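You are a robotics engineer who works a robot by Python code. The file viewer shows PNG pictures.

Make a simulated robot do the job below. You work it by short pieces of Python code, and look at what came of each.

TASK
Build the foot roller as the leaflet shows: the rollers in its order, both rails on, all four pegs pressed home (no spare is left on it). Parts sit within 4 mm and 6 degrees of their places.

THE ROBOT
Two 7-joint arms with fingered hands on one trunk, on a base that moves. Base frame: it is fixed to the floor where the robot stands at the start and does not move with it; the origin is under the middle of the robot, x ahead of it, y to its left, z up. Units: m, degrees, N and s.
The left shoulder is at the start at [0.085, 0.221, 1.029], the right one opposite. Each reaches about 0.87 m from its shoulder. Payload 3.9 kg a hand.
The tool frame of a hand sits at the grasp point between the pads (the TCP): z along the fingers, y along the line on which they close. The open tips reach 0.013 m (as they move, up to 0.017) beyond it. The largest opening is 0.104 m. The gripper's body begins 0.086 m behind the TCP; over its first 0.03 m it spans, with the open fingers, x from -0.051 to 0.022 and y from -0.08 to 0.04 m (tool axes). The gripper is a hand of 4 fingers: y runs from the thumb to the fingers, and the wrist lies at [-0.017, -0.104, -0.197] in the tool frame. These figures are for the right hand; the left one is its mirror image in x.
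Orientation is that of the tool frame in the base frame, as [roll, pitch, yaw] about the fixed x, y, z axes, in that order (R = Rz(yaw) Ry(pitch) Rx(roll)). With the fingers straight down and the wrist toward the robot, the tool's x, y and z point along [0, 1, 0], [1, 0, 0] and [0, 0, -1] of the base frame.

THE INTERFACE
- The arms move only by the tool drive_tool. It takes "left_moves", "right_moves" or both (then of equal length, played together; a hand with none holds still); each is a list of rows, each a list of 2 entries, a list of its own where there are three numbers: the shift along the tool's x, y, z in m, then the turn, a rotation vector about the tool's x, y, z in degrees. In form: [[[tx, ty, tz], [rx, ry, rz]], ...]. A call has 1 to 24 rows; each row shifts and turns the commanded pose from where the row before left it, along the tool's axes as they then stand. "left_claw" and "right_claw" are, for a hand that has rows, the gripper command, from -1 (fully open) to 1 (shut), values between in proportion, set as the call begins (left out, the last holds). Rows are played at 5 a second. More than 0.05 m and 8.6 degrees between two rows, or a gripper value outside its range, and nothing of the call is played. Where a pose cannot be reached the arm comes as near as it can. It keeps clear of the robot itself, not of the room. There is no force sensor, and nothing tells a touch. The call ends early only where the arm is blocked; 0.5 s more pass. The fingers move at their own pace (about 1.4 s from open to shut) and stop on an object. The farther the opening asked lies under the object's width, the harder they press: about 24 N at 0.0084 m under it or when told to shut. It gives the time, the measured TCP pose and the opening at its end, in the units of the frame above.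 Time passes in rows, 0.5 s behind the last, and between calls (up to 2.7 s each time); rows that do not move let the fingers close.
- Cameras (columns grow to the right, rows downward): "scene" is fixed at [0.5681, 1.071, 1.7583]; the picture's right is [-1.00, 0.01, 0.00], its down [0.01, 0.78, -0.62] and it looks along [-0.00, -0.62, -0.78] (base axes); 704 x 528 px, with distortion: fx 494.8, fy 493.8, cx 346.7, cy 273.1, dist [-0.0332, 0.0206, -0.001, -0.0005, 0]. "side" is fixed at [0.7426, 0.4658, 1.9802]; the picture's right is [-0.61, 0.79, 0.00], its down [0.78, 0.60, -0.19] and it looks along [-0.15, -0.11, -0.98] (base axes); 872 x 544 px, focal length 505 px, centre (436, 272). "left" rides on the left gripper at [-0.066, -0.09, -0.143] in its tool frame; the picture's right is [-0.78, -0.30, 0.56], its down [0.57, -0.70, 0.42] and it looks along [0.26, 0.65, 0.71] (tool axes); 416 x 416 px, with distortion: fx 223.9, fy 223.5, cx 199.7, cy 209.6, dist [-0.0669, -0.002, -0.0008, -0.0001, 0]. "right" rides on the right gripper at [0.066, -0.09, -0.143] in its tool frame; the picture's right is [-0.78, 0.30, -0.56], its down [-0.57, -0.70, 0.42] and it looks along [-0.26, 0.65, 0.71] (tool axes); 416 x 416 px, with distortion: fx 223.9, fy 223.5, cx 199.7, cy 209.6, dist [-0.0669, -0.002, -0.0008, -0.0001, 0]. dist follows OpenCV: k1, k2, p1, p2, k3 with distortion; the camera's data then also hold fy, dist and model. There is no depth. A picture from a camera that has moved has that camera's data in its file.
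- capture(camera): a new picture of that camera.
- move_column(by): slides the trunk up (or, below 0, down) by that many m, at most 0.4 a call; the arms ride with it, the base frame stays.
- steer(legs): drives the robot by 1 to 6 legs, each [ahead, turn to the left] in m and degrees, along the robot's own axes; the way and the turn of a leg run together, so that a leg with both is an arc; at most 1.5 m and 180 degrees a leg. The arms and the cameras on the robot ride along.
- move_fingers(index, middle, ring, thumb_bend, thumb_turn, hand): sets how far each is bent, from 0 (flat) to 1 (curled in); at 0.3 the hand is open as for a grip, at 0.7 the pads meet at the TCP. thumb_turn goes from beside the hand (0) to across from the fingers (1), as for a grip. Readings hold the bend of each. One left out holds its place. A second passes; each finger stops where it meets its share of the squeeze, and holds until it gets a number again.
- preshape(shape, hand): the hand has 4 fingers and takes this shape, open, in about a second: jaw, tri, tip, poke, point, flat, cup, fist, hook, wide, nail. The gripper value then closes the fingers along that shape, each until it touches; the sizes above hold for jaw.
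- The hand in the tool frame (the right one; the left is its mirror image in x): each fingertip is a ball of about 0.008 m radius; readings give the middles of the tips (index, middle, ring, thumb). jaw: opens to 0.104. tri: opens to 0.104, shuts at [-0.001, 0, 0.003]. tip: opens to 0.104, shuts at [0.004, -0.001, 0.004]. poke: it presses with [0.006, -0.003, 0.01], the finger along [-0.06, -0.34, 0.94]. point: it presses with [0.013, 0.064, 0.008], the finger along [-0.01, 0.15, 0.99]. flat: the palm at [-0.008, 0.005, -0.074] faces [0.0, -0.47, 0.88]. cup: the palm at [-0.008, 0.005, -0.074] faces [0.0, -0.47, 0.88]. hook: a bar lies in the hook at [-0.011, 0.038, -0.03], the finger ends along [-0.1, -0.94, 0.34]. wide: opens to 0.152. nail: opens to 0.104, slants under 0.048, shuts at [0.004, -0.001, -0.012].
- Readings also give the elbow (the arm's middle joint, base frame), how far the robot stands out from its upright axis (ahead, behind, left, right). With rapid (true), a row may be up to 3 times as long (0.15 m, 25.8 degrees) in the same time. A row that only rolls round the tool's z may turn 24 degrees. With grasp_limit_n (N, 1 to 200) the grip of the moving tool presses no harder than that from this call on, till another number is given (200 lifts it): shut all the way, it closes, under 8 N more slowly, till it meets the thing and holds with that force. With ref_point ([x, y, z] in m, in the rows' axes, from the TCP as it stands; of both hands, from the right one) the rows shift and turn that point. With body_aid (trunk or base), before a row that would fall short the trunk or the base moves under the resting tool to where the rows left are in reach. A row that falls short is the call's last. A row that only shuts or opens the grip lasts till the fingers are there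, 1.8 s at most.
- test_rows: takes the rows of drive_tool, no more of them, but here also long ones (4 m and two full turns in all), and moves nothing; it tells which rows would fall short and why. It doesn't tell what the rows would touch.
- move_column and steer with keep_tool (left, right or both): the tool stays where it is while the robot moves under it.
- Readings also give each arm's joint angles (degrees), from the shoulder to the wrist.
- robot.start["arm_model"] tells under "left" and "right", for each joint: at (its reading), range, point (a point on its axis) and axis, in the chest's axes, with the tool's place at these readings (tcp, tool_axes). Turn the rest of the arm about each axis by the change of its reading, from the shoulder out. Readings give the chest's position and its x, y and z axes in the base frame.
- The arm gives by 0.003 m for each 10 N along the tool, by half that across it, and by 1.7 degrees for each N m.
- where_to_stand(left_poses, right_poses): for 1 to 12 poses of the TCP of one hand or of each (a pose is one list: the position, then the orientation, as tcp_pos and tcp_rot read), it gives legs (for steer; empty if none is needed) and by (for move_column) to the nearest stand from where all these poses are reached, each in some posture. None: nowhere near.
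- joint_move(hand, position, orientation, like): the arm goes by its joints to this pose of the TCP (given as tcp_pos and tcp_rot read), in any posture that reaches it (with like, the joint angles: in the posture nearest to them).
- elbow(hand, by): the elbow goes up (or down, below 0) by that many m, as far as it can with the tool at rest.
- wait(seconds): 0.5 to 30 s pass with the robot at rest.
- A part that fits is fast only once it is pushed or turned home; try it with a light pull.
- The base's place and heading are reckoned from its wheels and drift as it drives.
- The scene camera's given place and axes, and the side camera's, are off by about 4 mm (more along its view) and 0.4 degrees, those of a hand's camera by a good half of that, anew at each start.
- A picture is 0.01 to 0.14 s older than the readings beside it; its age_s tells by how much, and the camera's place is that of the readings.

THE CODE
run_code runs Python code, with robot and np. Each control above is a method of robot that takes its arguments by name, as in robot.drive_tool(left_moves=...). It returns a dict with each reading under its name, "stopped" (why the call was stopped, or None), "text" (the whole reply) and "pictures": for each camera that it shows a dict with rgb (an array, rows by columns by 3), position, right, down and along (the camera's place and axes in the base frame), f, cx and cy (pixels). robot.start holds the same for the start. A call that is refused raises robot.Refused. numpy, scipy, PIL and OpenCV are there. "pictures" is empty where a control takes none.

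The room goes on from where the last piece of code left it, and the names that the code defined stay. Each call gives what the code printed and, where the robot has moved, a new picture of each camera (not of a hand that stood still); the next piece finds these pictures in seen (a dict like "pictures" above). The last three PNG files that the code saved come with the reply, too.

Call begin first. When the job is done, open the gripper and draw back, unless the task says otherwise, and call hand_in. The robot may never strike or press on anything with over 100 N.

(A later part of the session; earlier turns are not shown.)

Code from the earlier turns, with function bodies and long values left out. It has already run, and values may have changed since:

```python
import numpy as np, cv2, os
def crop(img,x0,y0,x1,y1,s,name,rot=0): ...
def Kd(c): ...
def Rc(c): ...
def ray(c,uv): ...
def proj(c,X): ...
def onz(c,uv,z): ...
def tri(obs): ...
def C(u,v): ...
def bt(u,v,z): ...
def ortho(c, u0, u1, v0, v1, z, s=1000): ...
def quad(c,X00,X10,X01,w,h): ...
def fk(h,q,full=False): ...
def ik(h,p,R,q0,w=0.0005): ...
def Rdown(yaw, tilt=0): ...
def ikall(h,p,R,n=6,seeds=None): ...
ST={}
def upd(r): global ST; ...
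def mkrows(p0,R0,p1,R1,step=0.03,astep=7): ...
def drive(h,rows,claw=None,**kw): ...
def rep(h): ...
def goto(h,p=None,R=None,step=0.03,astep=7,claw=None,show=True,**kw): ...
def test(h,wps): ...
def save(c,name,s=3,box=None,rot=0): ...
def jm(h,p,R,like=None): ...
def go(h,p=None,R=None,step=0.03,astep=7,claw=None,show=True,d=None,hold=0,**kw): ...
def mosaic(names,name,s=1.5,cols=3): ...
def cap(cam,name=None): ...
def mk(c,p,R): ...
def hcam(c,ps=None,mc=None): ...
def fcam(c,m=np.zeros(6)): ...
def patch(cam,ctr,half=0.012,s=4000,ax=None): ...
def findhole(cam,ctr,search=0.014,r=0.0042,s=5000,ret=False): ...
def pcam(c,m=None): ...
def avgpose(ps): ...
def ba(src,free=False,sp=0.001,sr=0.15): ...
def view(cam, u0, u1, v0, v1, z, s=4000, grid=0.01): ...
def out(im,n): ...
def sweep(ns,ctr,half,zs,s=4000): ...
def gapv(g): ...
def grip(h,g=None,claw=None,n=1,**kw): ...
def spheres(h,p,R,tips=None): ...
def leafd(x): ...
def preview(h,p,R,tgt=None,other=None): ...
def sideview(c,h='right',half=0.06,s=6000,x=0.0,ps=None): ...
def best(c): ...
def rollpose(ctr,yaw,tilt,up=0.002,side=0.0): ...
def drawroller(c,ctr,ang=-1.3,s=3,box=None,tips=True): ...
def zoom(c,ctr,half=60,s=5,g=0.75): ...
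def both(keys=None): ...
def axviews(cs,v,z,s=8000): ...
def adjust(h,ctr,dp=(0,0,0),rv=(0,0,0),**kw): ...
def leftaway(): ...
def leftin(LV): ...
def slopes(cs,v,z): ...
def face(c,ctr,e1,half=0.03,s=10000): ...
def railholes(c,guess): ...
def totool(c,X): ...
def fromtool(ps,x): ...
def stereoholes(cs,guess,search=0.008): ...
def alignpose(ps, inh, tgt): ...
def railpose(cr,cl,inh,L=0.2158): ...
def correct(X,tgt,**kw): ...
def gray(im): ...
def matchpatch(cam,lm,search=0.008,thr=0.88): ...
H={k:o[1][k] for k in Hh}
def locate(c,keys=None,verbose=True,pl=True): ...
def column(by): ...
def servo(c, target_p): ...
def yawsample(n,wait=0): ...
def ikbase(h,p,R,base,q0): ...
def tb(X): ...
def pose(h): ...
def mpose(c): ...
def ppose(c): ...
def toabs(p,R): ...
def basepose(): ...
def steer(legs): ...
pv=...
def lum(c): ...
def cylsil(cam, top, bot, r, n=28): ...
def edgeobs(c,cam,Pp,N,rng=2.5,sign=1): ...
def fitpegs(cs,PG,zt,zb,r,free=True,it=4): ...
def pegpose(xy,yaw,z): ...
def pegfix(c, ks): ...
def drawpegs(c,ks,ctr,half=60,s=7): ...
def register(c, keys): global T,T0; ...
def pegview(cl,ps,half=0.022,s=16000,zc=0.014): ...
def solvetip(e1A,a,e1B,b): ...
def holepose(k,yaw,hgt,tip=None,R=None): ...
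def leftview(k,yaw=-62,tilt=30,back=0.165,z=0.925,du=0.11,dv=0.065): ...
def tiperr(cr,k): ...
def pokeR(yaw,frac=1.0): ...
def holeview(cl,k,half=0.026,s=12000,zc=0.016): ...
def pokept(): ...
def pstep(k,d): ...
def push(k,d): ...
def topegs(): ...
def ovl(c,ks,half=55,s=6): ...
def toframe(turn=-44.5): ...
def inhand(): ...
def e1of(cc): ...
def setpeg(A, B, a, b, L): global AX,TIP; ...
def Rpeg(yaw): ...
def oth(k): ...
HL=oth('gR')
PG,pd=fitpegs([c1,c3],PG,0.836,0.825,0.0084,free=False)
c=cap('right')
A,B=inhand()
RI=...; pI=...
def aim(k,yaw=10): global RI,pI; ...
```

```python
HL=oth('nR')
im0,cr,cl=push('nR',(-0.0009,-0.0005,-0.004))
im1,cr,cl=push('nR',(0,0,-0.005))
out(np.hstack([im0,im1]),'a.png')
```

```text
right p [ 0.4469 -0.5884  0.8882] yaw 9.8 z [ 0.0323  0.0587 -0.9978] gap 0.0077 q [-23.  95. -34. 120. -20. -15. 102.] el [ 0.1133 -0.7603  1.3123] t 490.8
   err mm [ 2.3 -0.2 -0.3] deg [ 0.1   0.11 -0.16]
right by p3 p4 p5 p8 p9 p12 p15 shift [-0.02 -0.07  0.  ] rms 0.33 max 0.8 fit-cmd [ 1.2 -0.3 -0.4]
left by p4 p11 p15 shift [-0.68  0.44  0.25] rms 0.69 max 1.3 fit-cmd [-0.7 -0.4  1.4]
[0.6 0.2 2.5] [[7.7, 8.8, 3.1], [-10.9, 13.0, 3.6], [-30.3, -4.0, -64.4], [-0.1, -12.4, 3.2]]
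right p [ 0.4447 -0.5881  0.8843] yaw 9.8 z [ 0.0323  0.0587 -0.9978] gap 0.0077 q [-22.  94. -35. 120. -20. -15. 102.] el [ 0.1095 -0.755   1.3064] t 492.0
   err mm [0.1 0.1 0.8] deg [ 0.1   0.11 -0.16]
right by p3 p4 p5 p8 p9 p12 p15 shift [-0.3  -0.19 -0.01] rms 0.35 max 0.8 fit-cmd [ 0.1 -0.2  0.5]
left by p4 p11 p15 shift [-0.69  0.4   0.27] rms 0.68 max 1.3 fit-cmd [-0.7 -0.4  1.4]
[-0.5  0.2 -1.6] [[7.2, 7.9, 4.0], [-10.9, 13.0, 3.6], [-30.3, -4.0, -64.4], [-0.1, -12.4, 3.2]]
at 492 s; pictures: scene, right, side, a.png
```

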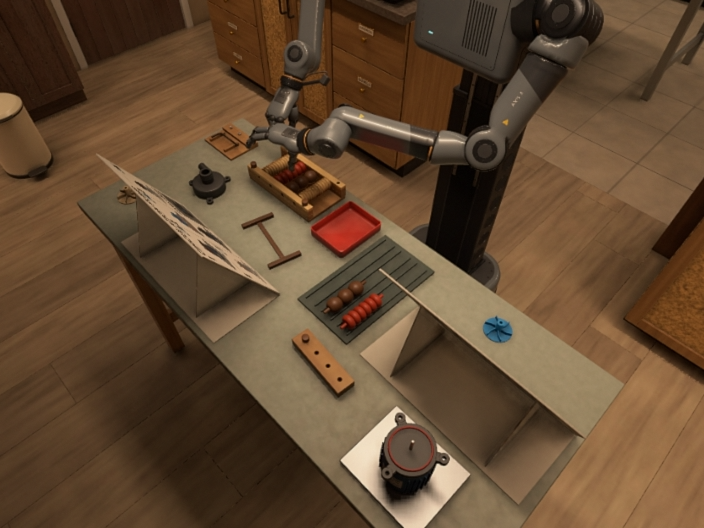

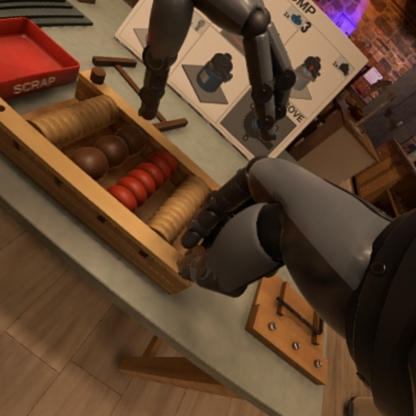

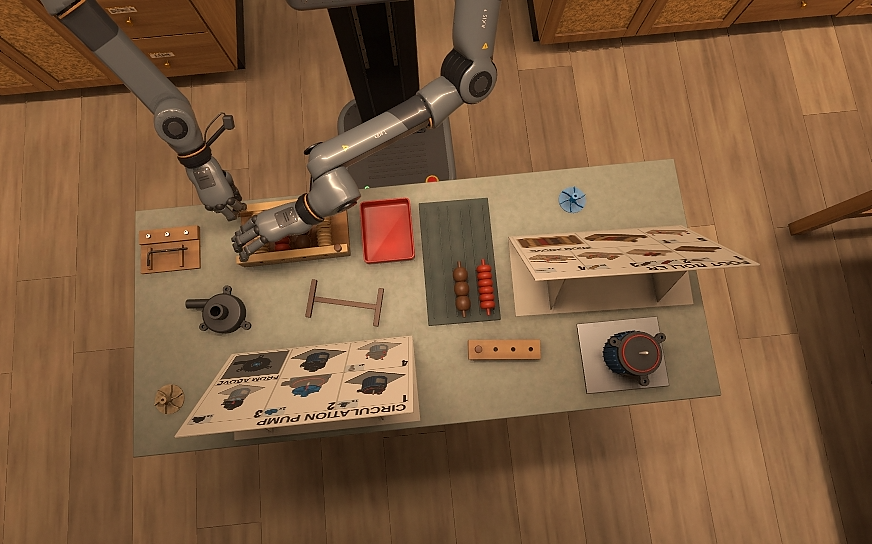

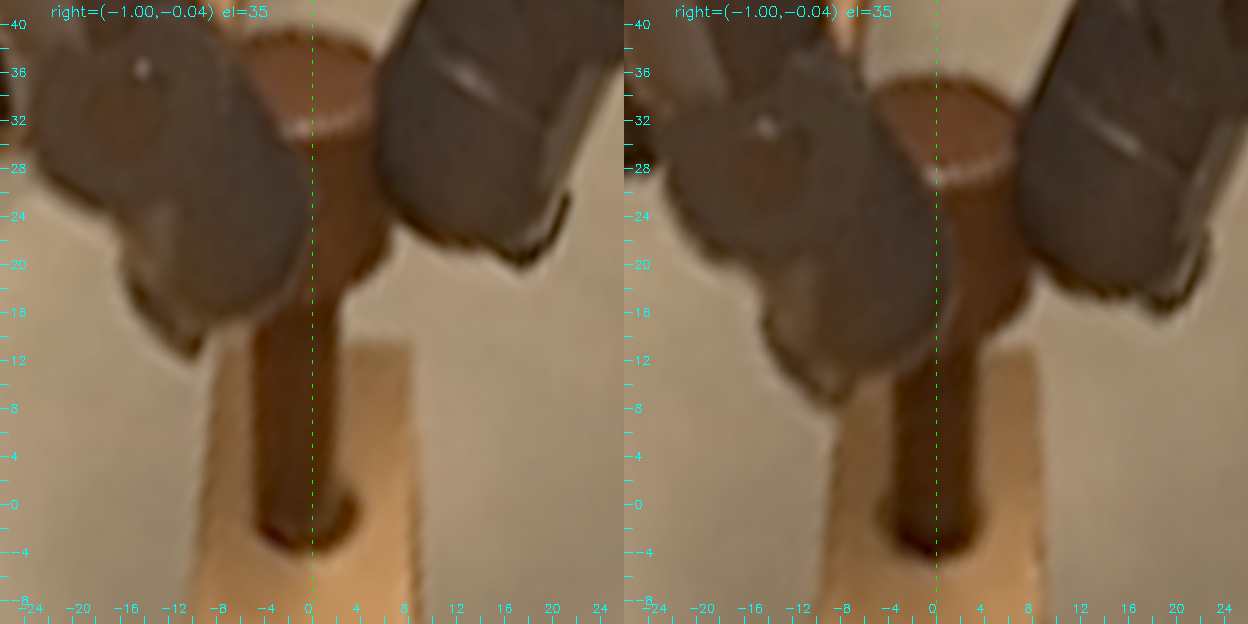

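```python
im0,cr,cl=push('nR',(0,0,-0.005))
im1,cr,cl=push('nR',(0,0,-0.004))
out(np.hstack([im0,im1]),'a.png')
```

```text
right p [ 0.4454 -0.5871  0.8798] yaw 10.0 z [ 0.0324  0.0571 -0.9978] gap 0.0078 q [-22.  93. -36. 119. -20. -15. 101.] el [ 0.1118 -0.7563  1.2995] t 493.1
   err mm [0.9 1.1 1.3] deg [0.   0.09 0.04]
right by p3 p4 p5 p8 p9 p15 shift [-0.74 -0.46  0.14] rms 0.43 max 0.9 fit-cmd [-0.   0.2  1. ]
left by p4 p11 p15 shift [-0.67  0.46  0.29] rms 0.69 max 1.3 fit-cmd [-0.8 -0.3  1.5]
[-0.5  0.6 -6.1] [[7.2, 7.9, 4.0], [-10.9, 13.0, 3.6], [-30.3, -4.0, -64.4], [-0.1, -12.4, 3.2]]
right p [ 0.4442 -0.5871  0.8761] yaw 10.0 z [ 0.0324  0.0571 -0.9978] gap 0.0088 q [-21.  92. -36. 119. -20. -15. 100.] el [ 0.1118 -0.7566  1.2974] t 494.1
   err mm [-0.3  1.1  1.6] deg [0.   0.09 0.04]
right by p3 p4 p5 p8 p9 p15 shift [ 0.21 -0.09  0.61] rms 0.30 max 0.5 fit-cmd [0.3 0.1 1.4]
left by p4 p11 p15 shift [-0.7   0.49  0.35] rms 0.70 max 1.4 fit-cmd [-0.9 -0.2  1.6]
[-0.1  0.5 -9.7] [[7.2, 7.9, 4.0], [-11.6, 11.7, 2.2], [-30.3, -4.0, -64.4], [-0.4, -13.6, 2.0]]
at 494 s; pictures: scene, right, side, a.png
```

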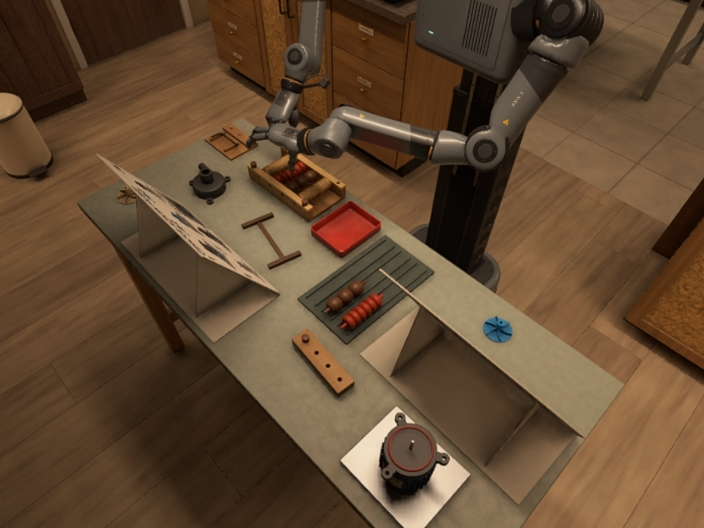

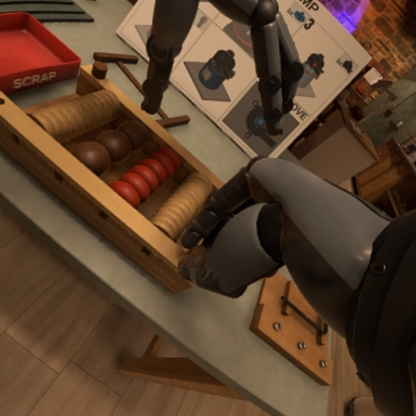

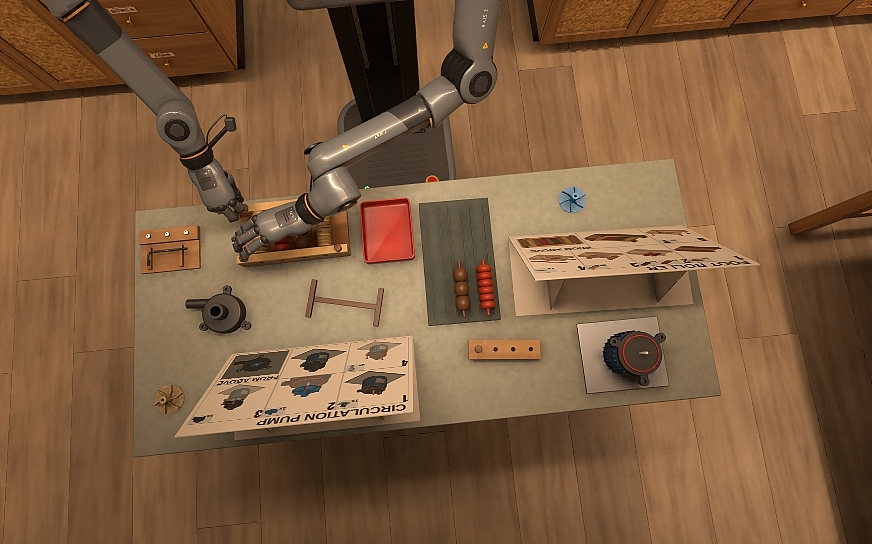

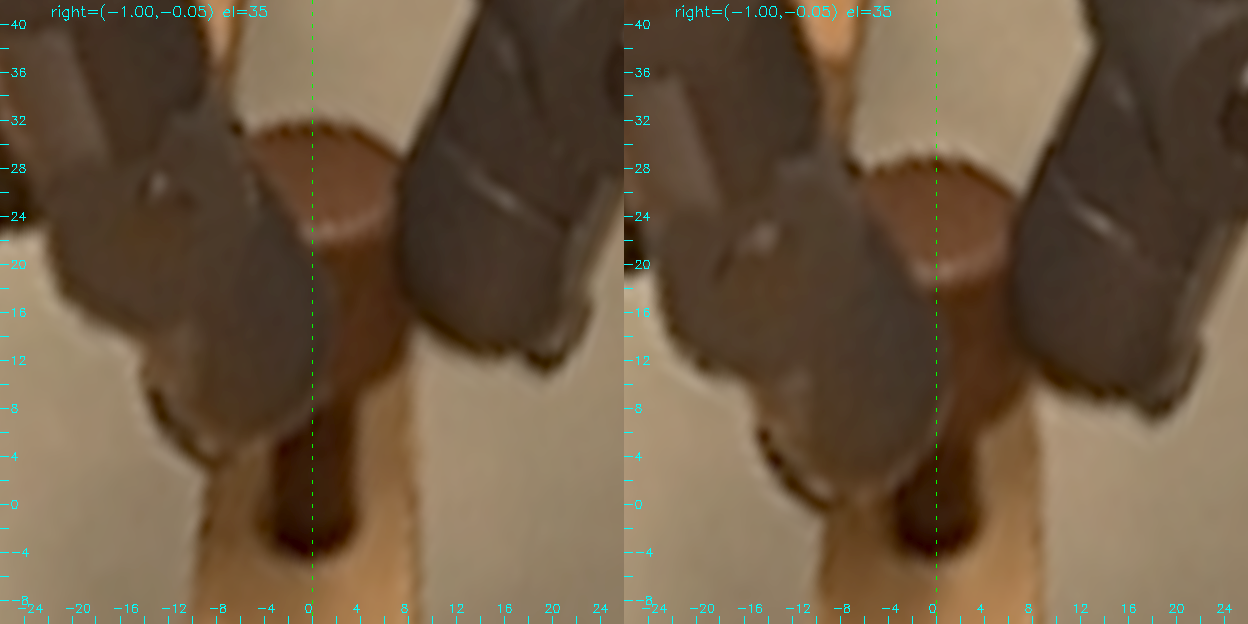

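```python
grip('right',claw=1,n=2,grasp_limit_n=200)
im0,cr,cl=push('nR',(-0.0002,0,-0.004))
im1,cr,cl=push('nR',(0,0,-0.004))
out(np.hstack([im0,im1]),'a.png')
```

```text
gap 0.0074 tips [[7.0, 6.8, 2.4], [-10.9, 12.9, 3.3], [-30.1, -4.8, -64.1], [-0.6, -10.8, 1.2]] bend [0.71, 0.67, 1.0, 0.66, 1.0]
right p [ 0.4455 -0.5881  0.8721] yaw 10.0 z [ 0.0324  0.0571 -0.9978] gap 0.0071 q [-21.  92. -37. 118. -20. -15. 100.] el [ 0.1108 -0.7581  1.2944] t 495.8
   err mm [1.1 0.2 1.6] deg [0.   0.09 0.04]
right by p3 p4 p5 p8 p9 p12 p15 shift [-0.17  0.01  0.55] rms 0.42 max 0.9 fit-cmd [ 0.5 -0.2  1.8]
left by p4 p11 p15 shift [-0.36  0.39  0.6 ] rms 0.55 max 1.1 fit-cmd [-1.4  0.1  1.5]
[ -0.2   0.2 -13.3] [[7.0, 6.8, 2.4], [-10.9, 12.9, 3.3], [-30.1, -4.8, -64.1], [-0.6, -10.8, 1.2]]
right p [ 0.4436 -0.5875  0.8704] yaw 10.0 z [ 0.0378  0.0563 -0.9977] gap 0.0072 q [-20.  91. -37. 118. -20. -15.  99.] el [ 0.1082 -0.7558  1.2898] t 496.7
   err mm [-0.8  0.7  3.9] deg [-0.04 -0.22  0.02]
right by p3 p4 p5 p8 p9 p15 shift [0.32 0.06 0.93] rms 0.41 max 0.6 fit-cmd [0.2 0.5 3.9]
left by p4 p11 p15 shift [-0.47  0.19  0.79] rms 0.57 max 1.0 fit-cmd [-1.8  0.4  1.9]
[ -0.4   0.9 -15.2] [[7.0, 6.8, 2.4], [-10.9, 12.9, 3.3], [-30.1, -4.8, -64.1], [-0.6, -10.8, 1.2]]
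at 497 s; pictures: scene, right, side, a.png
```

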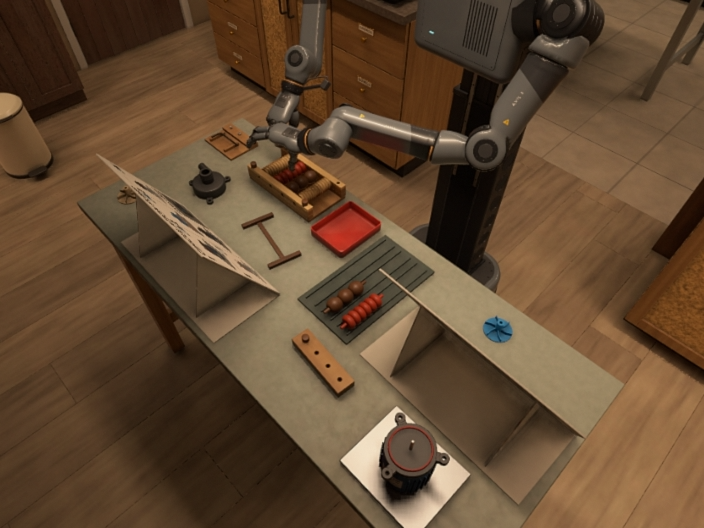

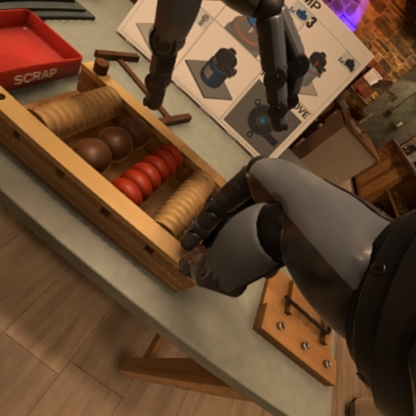

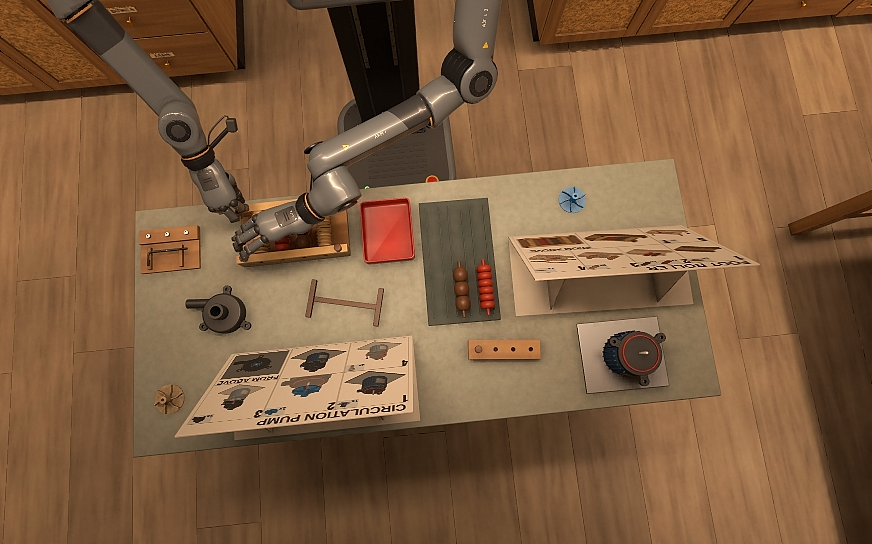

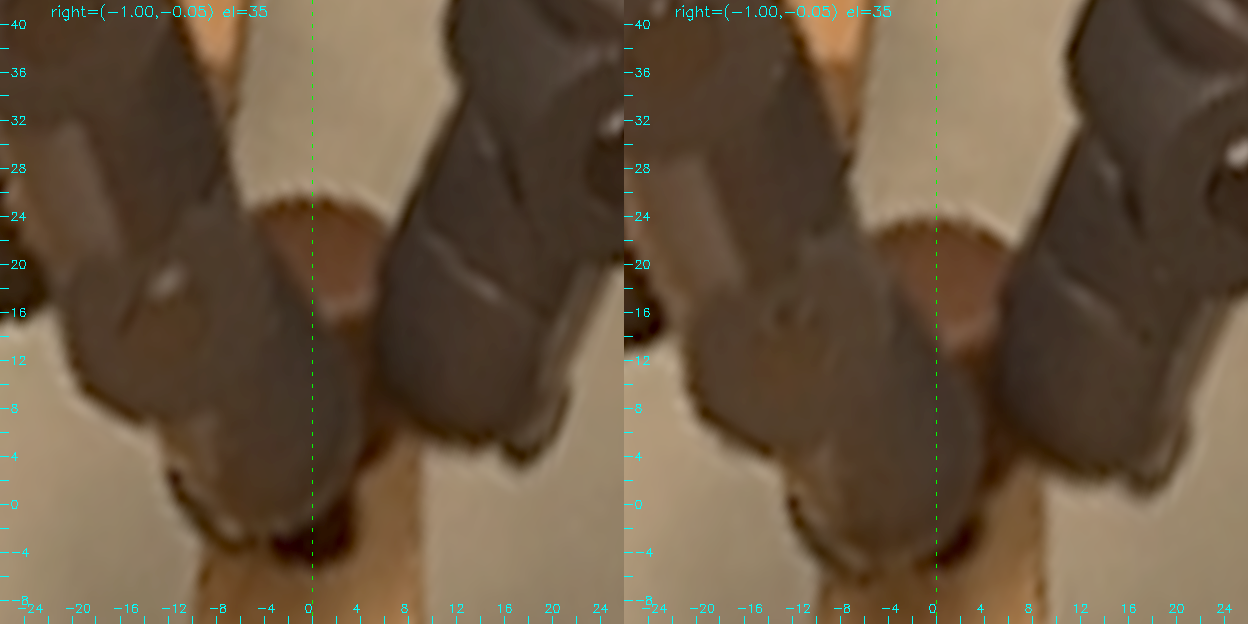

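```python
im0,cr,cl=push('nR',(0,-0.0003,-0.004))
im1,cr,cl=push('nR',(0,0,-0.004))
out(np.hstack([im0,im1]),'a.png')
```

```text
right p [ 0.4442 -0.5858  0.87  ] yaw 10.0 z [ 0.0395  0.0566 -0.9976] gap 0.0071 q [-20.  91. -38. 118. -20. -15.  99.] el [ 0.1097 -0.7556  1.2861] t 497.7
   err mm [-0.2  2.7  7.5] deg [-0.03 -0.32  0.02]
right by p3 p4 p5 p8 p9 p15 shift [ 0.21 -0.14  1.26] rms 0.43 max 0.7 fit-cmd [0.4 1.4 6. ]
left by p4 p11 p15 shift [-0.62  0.22  0.52] rms 0.58 max 1.0 fit-cmd [-2.1  0.5  2.1]
[ -0.1   1.4 -17. ] [[6.4, 5.8, 3.1], [-11.4, 12.1, 2.5], [-30.1, -4.8, -64.1], [-0.6, -10.8, 1.2]]
right p [ 0.4442 -0.5863  0.8642] yaw 10.0 z [ 0.0378  0.0563 -0.9977] gap 0.0068 q [-20.  90. -38. 117. -20. -15.  98.] el [ 0.1076 -0.757   1.2821] t 498.6
   err mm [-0.2  2.3  5.7] deg [-0.04 -0.22  0.02]
right by p3 p4 p5 p8 p9 p11 p15 shift [-0.    0.09  1.98] rms 0.59 max 1.1 fit-cmd [-0.1  1.3  5.8]
left by p4 p11 p15 shift [-0.52  0.25  0.58] rms 0.56 max 1.0 fit-cmd [-1.9  0.6  2.2]
[ -0.6   1.4 -21.3] [[6.6, 6.4, 4.2], [-11.3, 13.3, 2.7], [-30.1, -3.0, -64.4], [-0.6, -10.8, 1.2]]
at 499 s; pictures: scene, right, side, a.png
```

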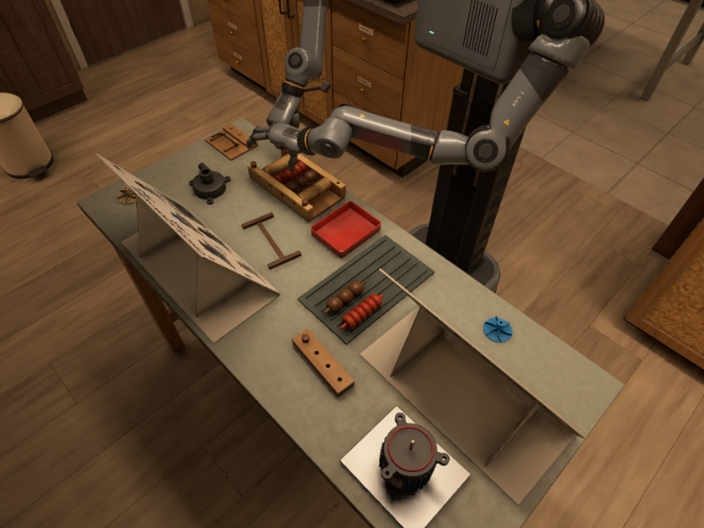

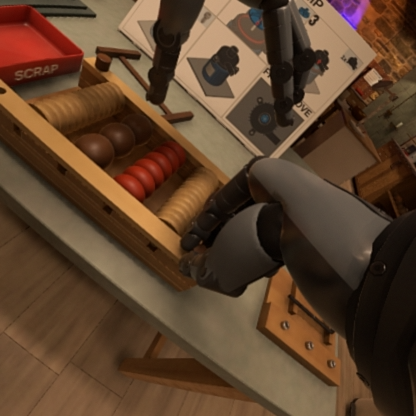

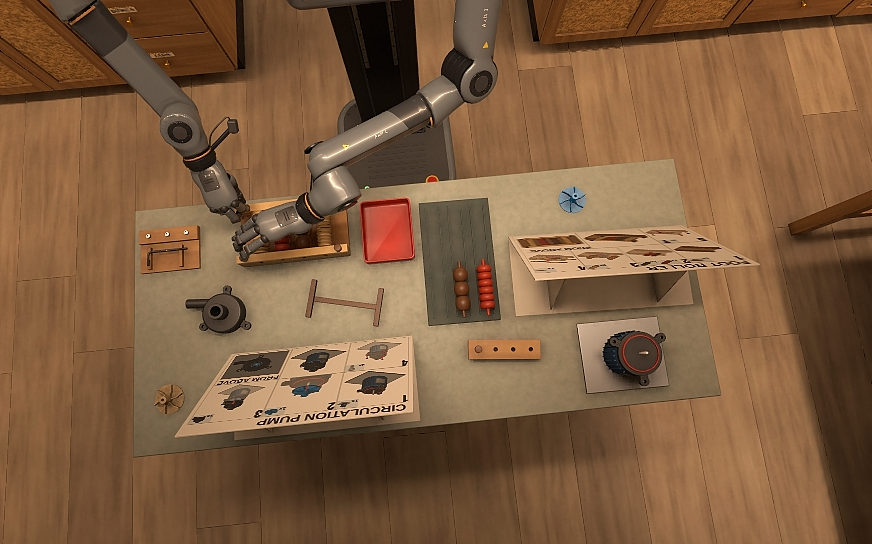

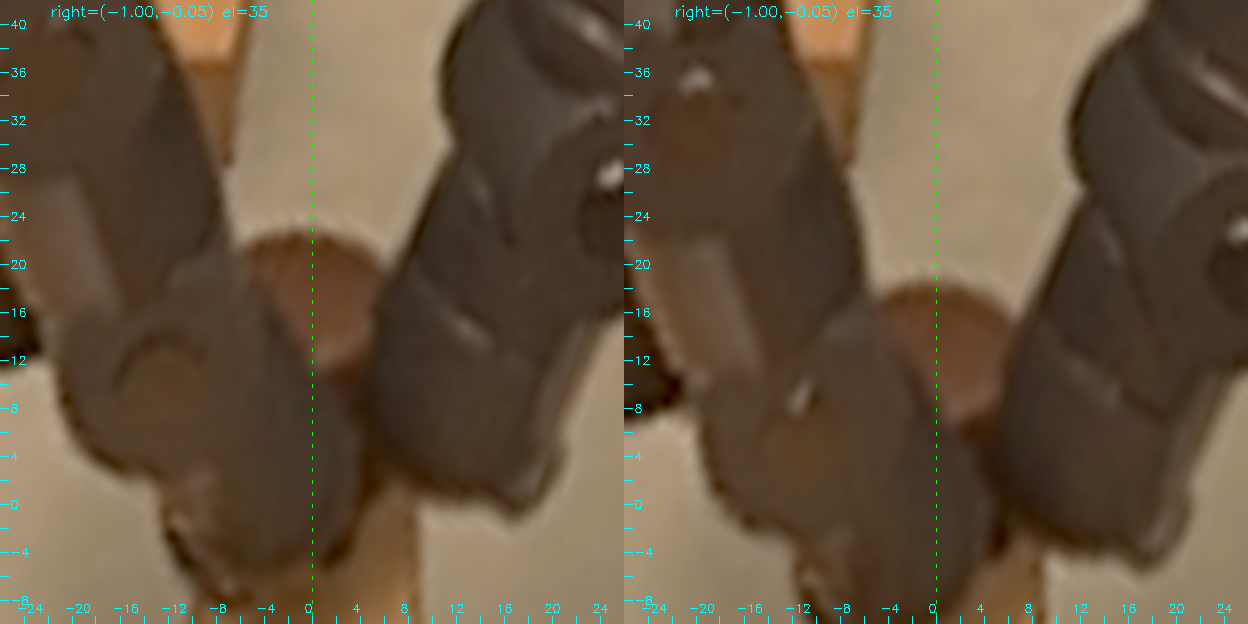

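```python
im0,cr,cl=push('nR',(0,0,-0.004))
go('right',d=(0,0.0008,0.0092),step=0.003)
grip('right',0.030,n=2)
go('right',d=(0,0,0.05),step=0.01)
cr,cl=both(HL)
out(np.hstack([im0,holeview(cl,'nR')]),'a.png')
```

```text
right p [ 0.445  -0.5867  0.8635] yaw 10.0 z [ 0.0416  0.0552 -0.9976] gap 0.0075 q [-19.  89. -38. 117. -20. -15.  98.] el [ 0.1093 -0.7561  1.2787] t 499.8
   err mm [0.6 1.8 9. ] deg [-0.11 -0.44  0.01]
right by p3 p4 p5 p9 p11 p15 shift [-0.36  0.55  2.09] rms 0.47 max 0.8 fit-cmd [0.  1.1 7.7]
left by p4 p11 p15 shift [-0.5   0.29  0.81] rms 0.58 max 1.1 fit-cmd [-1.9  0.9  2.6]
[ -0.3   1.2 -23.4] [[7.3, 5.0, 3.0], [-11.4, 11.8, 2.1], [-30.1, -3.0, -64.4], [0.9, -10.8, 1.9]]
right p [ 0.4445 -0.5872  0.8635] yaw 10.0 z [ 0.0338  0.0591 -0.9977] gap 0.0068 q [-20.  90. -38. 117. -20. -15.  98.] el [ 0.1119 -0.7557  1.2835] t 500.8
   err mm [ 0.1  0.5 -0.2] deg [0.12 0.01 0.03]
gap 0.0299 tips [[9.1, 23.4, 4.5], [-11.6, 23.3, 4.1], [-29.6, -7.3, -53.2], [-0.2, -23.4, 3.0]] bend [0.58, 0.59, 0.95, 0.58, 1.0]
right p [ 0.4435 -0.5874  0.9142] yaw 10.0 z [ 0.0303  0.0585 -0.9978] gap 0.0299 q [-34. 101. -22. 123. -21. -14. 108.] el [ 0.1159 -0.752   1.3405] t 504.0
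   err mm [-0.8  0.3  0.5] deg [0.08 0.21 0.04]
right by p3 p5 p6 p8 p9 p12 p15 shift [-0.15 -0.14  0.52] rms 0.27 max 0.5 fit-cmd [-0.4 -0.3  0.6]
left by p4 p11 p15 shift [-0.35  0.36  0.11] rms 0.40 max 0.5 fit-cmd [-1.  -0.1  1.7]
at 504 s; pictures: scene, right, side, a.png
```

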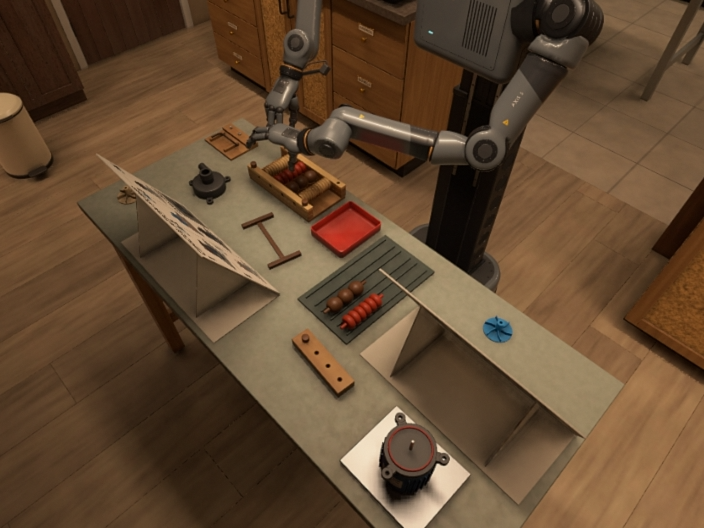

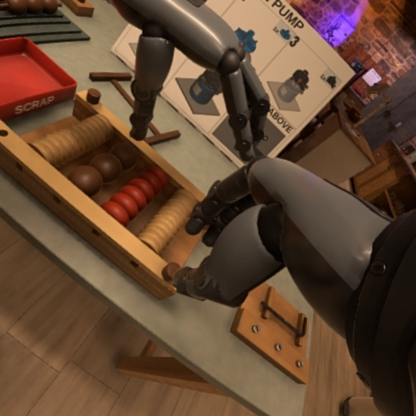

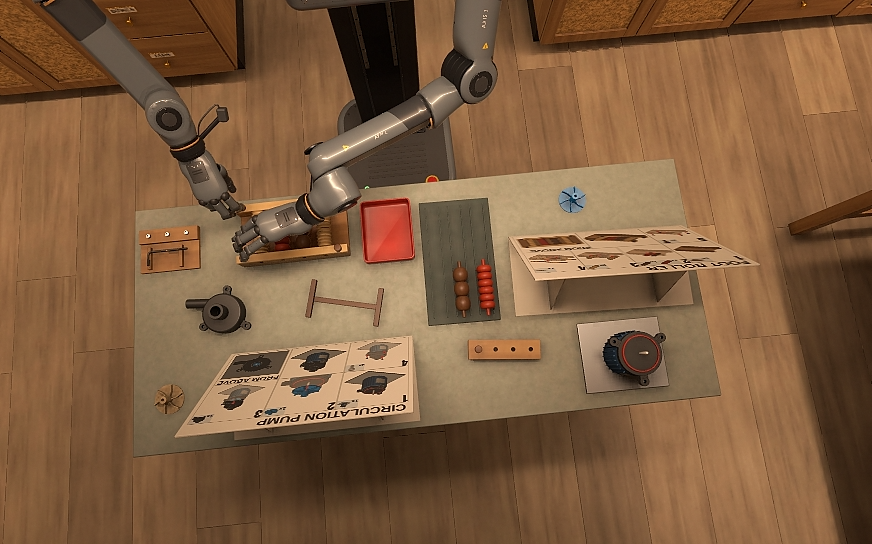

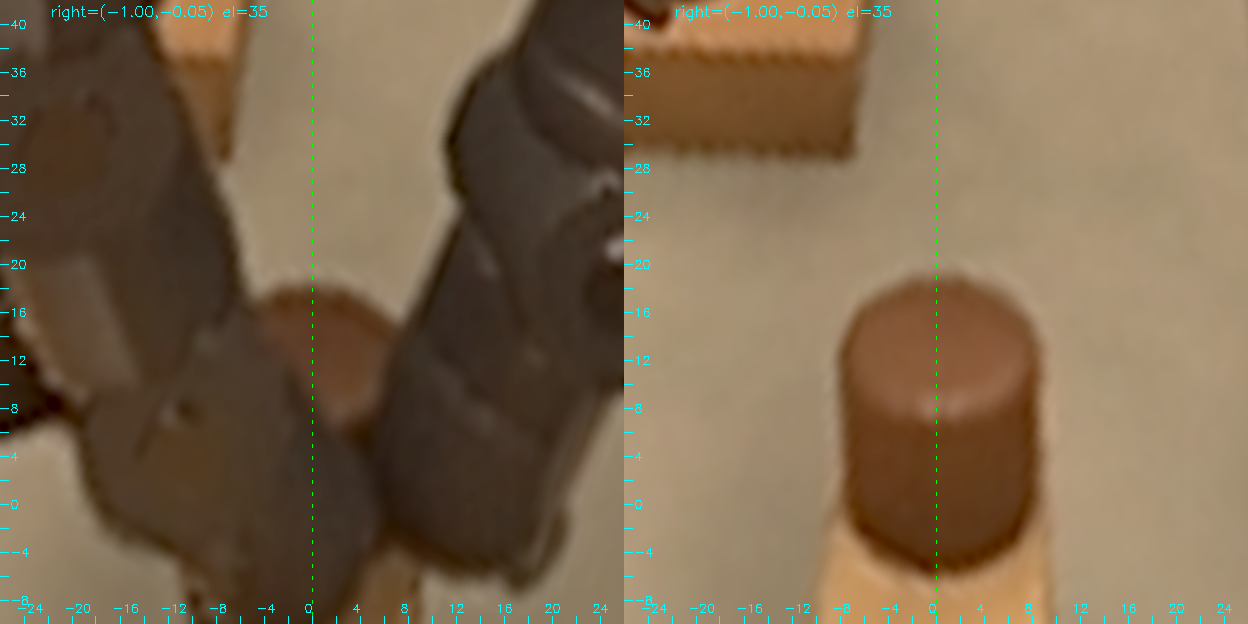

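```python
go('right',d=(0,-0.02,0.04),show=False)
go('left',(0.58,-0.40,0.96),Rdown(-62,25),show=False)
topegs()
PG={k:PG[k] for k in (1,)}
go('right',*pv[0],show=False)
go('right',*pv[1]);c1=best(cap('right','q1'))
go('right',*pv[3]);c3=best(cap('right','q3'))
out(np.hstack([ovl(c1,list(PG)),ovl(c3,list(PG))]),'a.png')
```

```text
left p [ 0.5005 -0.0307  1.1026] yaw -20.3 z [-0.  0. -1.] gap 0.104 q [   6.   15.   -4.  144.   23. -109.    4.] el [0.1847 0.0521 1.0274] t 510.8
   err mm [ 0.5 -0.7  2.6] deg [ 0.    0.   -0.31]
right p [ 0.5183 -0.583   1.0417] yaw 25.3 z [-0.0016 -0.0007 -1.    ] gap 0.0298 q [-56. 104.  33. 130.  76. -28.  19.] el [ 0.124  -0.7464  1.3777] t 512.2
   err mm [-1.7 -3.   1.7] deg [-0.04  0.09  0.29]
base [ 0.1325 -0.1758 44.0933]
left p [0.3027 0.286  1.1014] yaw 23.8 z [-0.0016 -0.0007 -1.    ] gap 0.104 q [   6.   15.   -4.  144.   23. -109.    4.] el [0.0233 0.1306 1.0299] t 516.0
right p [ 0.6964 -0.1002  1.042 ] yaw 69.0 z [-0.0006 -0.0016 -1.    ] gap 0.0298 q [-56. 104.  33. 130.  76. -28.  19.] el [ 0.5259 -0.4913  1.3784] t 516.0
(np.float64(0.1324739147804655), np.float64(-0.17577968365727237), np.float64(44.09329728553181))
right p [ 0.8813 -0.0315  0.9009] yaw 65.2 z [-0.0033  0.0054 -1.    ] gap 0.0298 q [ 27.  58. -33.  75.  74. -44. -15.] el [ 0.5877 -0.3527  1.173 ] t 519.8
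   err mm [ 1.3 -1.5  0.9] deg [0.31 0.19 0.19]
right p [ 0.8611 -0.0604  0.8742] yaw 49.9 z [-0.0051  0.002  -1.    ] gap 0.0298 q [ 16.  60. -31.  85.  53. -39.  15.] el [ 0.5664 -0.39    1.1642] t 520.8
   err mm [ 1.1 -0.4 -0.8] deg [ 0.12  0.29 -0.11]
at 521 s; pictures: scene, right, left, side, a.png
```

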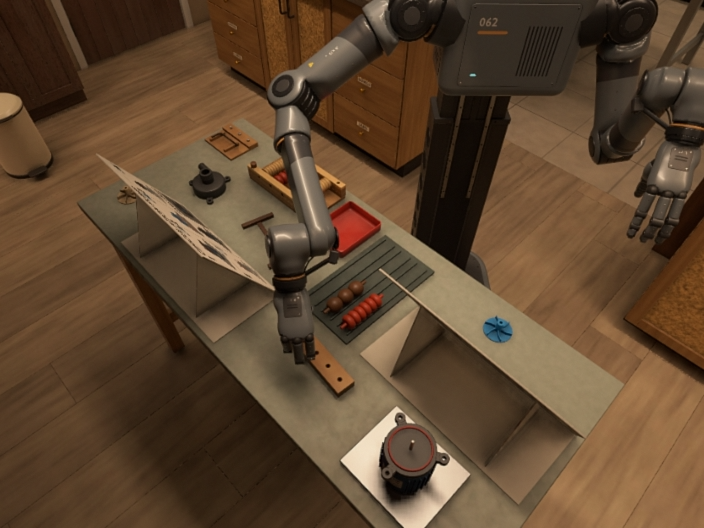

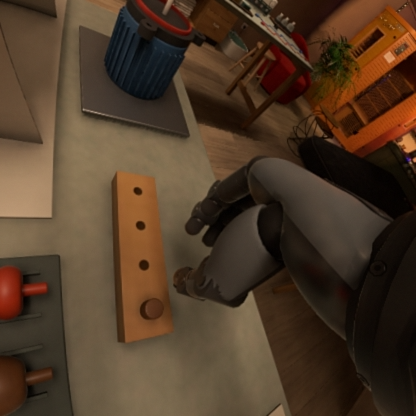

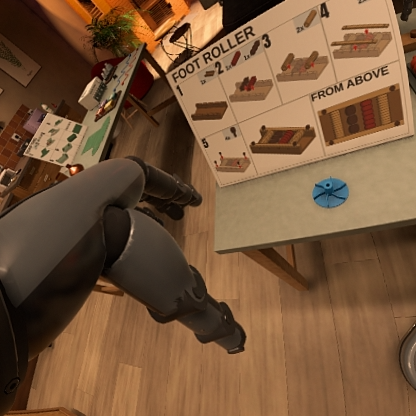

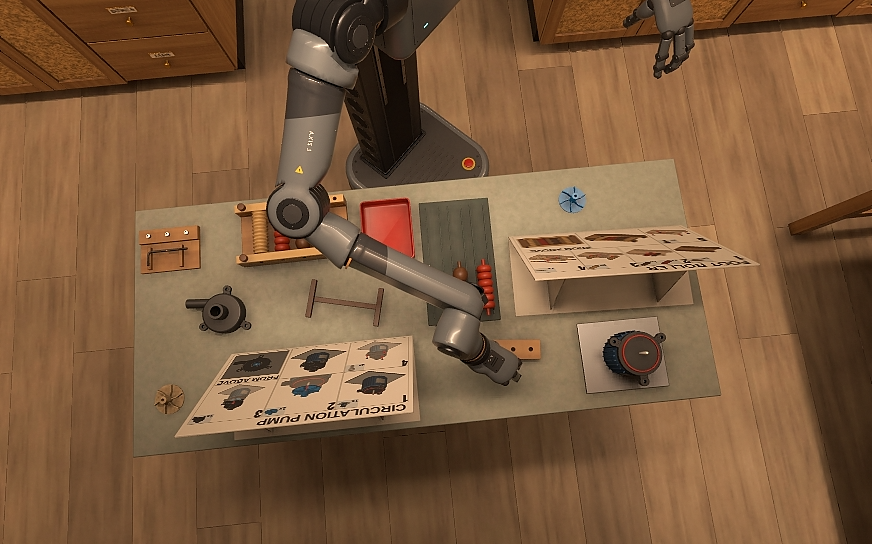

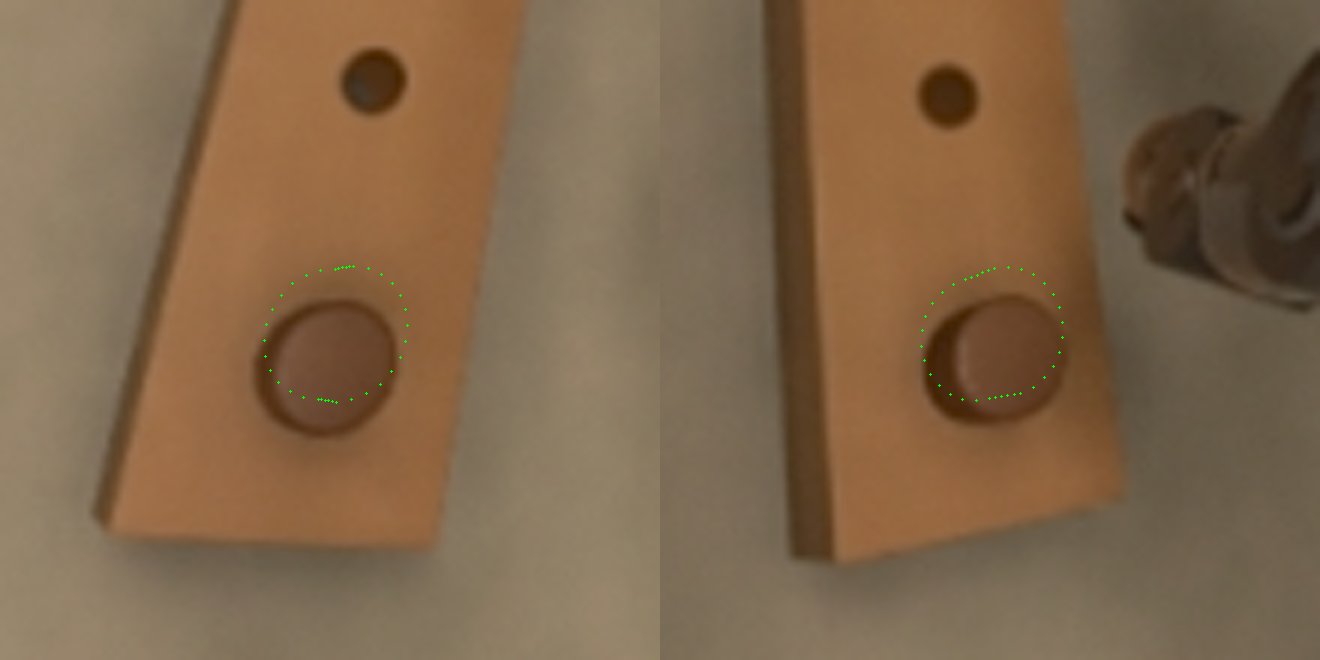

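```python
PG={k:PG[k]+[-0.0005,-0.0038] for k in PG}
PG,pd=fitpegs([c1,c3],PG,0.836,0.825,0.0084,free=False)
im0=ovl(c3,list(PG))
pG,RG=pegpose(PG[1],45,0.8372)
preview('right',pG,RG);preview('right',pG+[0,0,0.035],RG)
```

```text
pegs [[0.8317, -0.0944]] zt zb r [0.836  0.825  0.0084] cam shifts [ 0.2  0.4 -0.  -0.2 -0.4 -0. ] rms 0.49 81
cam [ 0.717 -0.113  0.984] lowest 0.823 leaf 0.057 otherhand 0.511
cam [ 0.717 -0.113  1.019] lowest 0.858 leaf 0.069 otherhand 0.503
at 521 s; pictures: none, as the robot has not moved
```

```python
go('right',pG+[0,0,0.035],RG,show=False)
go('right',pG+[0,0,0.02],RG,step=0.008,hold=1)
c=pegfix(cap('right'),[1]);im0=ovl(c,[1])
assert np.linalg.norm(c['fit'][0]-c['cmd'][0])<0.004
grip('right',0.025)
go('right',servo(c,pG),step=0.004)
c=best(cap('right'));im1=ovl(c,[1])
out(np.hstack([im0,im1]),'a.png')
```

```text
right p [ 0.8303 -0.0944  0.8557] yaw 45.0 z [-0.0074  0.     -1.    ] gap 0.0298 q [  6.  60. -28.  92.  42. -38.  26.] el [ 0.5409 -0.4266  1.1515] t 523.7
   err mm [ 0.5 -1.1 -1.5] deg [ 0.    0.42 -0.01]
shift [ 0.07  0.24 -0.1 ] n 24 rms 0.48 fit-cmd [ 0.43 -0.16 -1.  ]
gap 0.0231 tips [[7.5, 18.8, 3.8], [-10.4, 19.8, 3.8], [-29.6, -7.3, -53.2], [0.5, -19.3, 3.2]] bend [0.61, 0.61, 0.95, 0.61, 1.0]
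right p [ 0.8294 -0.0939  0.8366] yaw 45.0 z [-0.0062  0.0012 -1.    ] gap 0.0248 q [  6.  58. -29.  89.  41. -36.  26.] el [ 0.5359 -0.4203  1.1449] t 526.1
   err mm [ 0.  -0.7 -1.6] deg [ 0.07  0.35 -0.01]
at 526 s; pictures: scene, right, side, a.png
```

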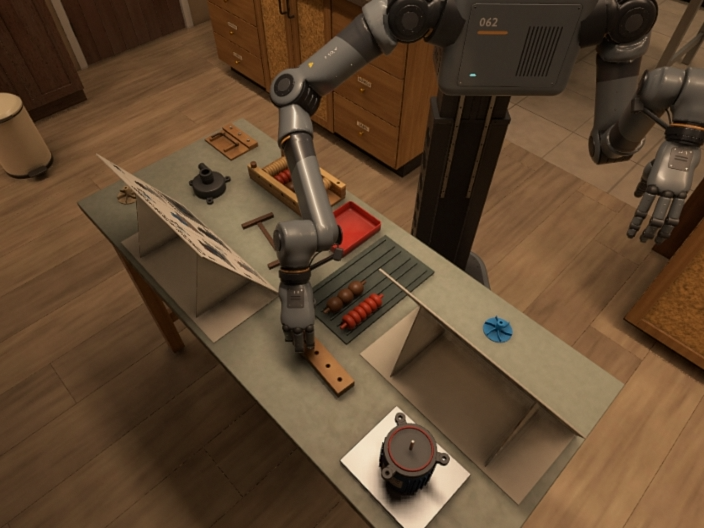

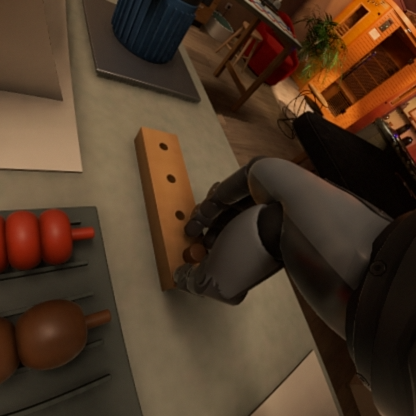

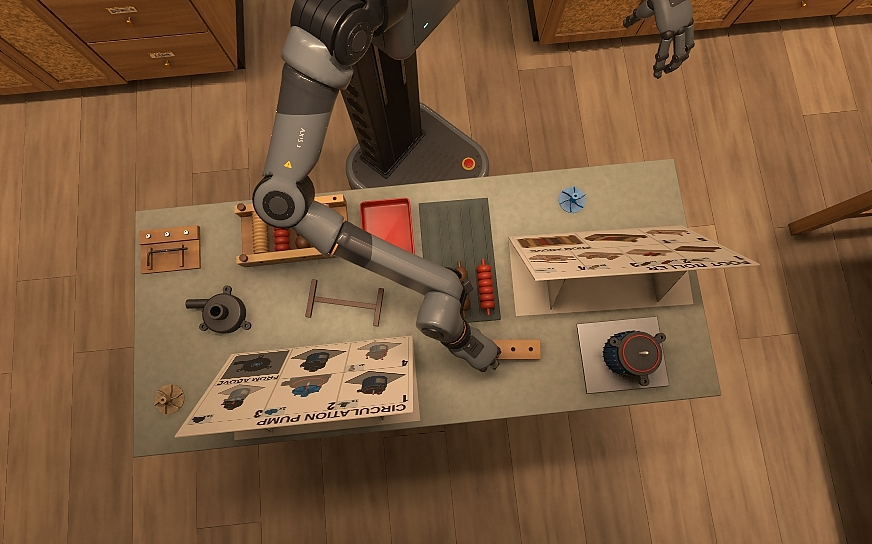

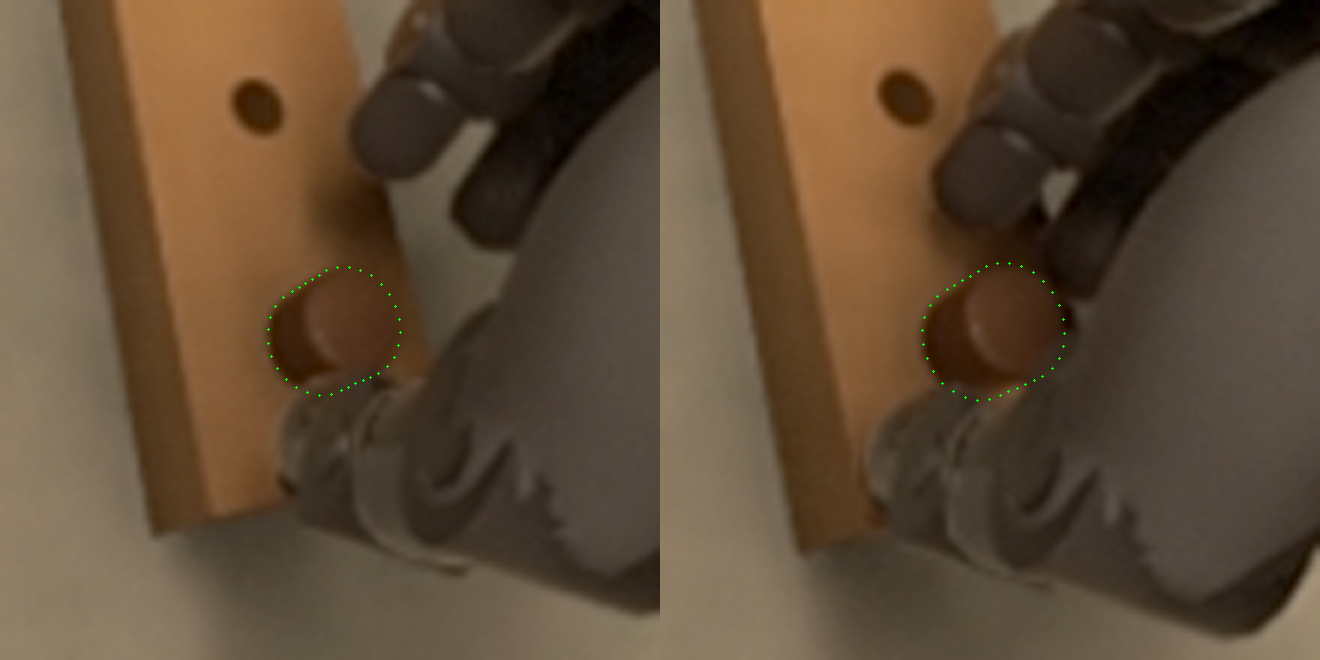

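```python
grip('right',claw=1,grasp_limit_n=8,n=2)
assert 0.005<ST['right_finger_gap']<0.012
go('right',d=(0,0,0.012),step=0.003,show=False)
go('right',d=(0,0,0.023),step=0.006)
c=best(cap('right'));out(zoom(c,(190,262),60,6),'b.png')
```

```text
gap 0.0112 tips [[8.0, 10.5, 3.6], [-11.1, 14.1, 3.7], [-30.5, -7.1, -57.6], [1.2, -12.9, 1.3]] bend [0.68, 0.66, 0.97, 0.65, 1.0]
right p [ 0.829  -0.0936  0.8719] yaw 45.0 z [-0.0074  0.     -1.    ] gap 0.0092 q [  5.  62. -26.  95.  43. -40.  27.] el [ 0.5412 -0.4336  1.1588] t 530.2
   err mm [-0.4 -0.4 -1.3] deg [ 0.    0.42 -0.01]
at 530 s; pictures: scene, right, side, b.png
```

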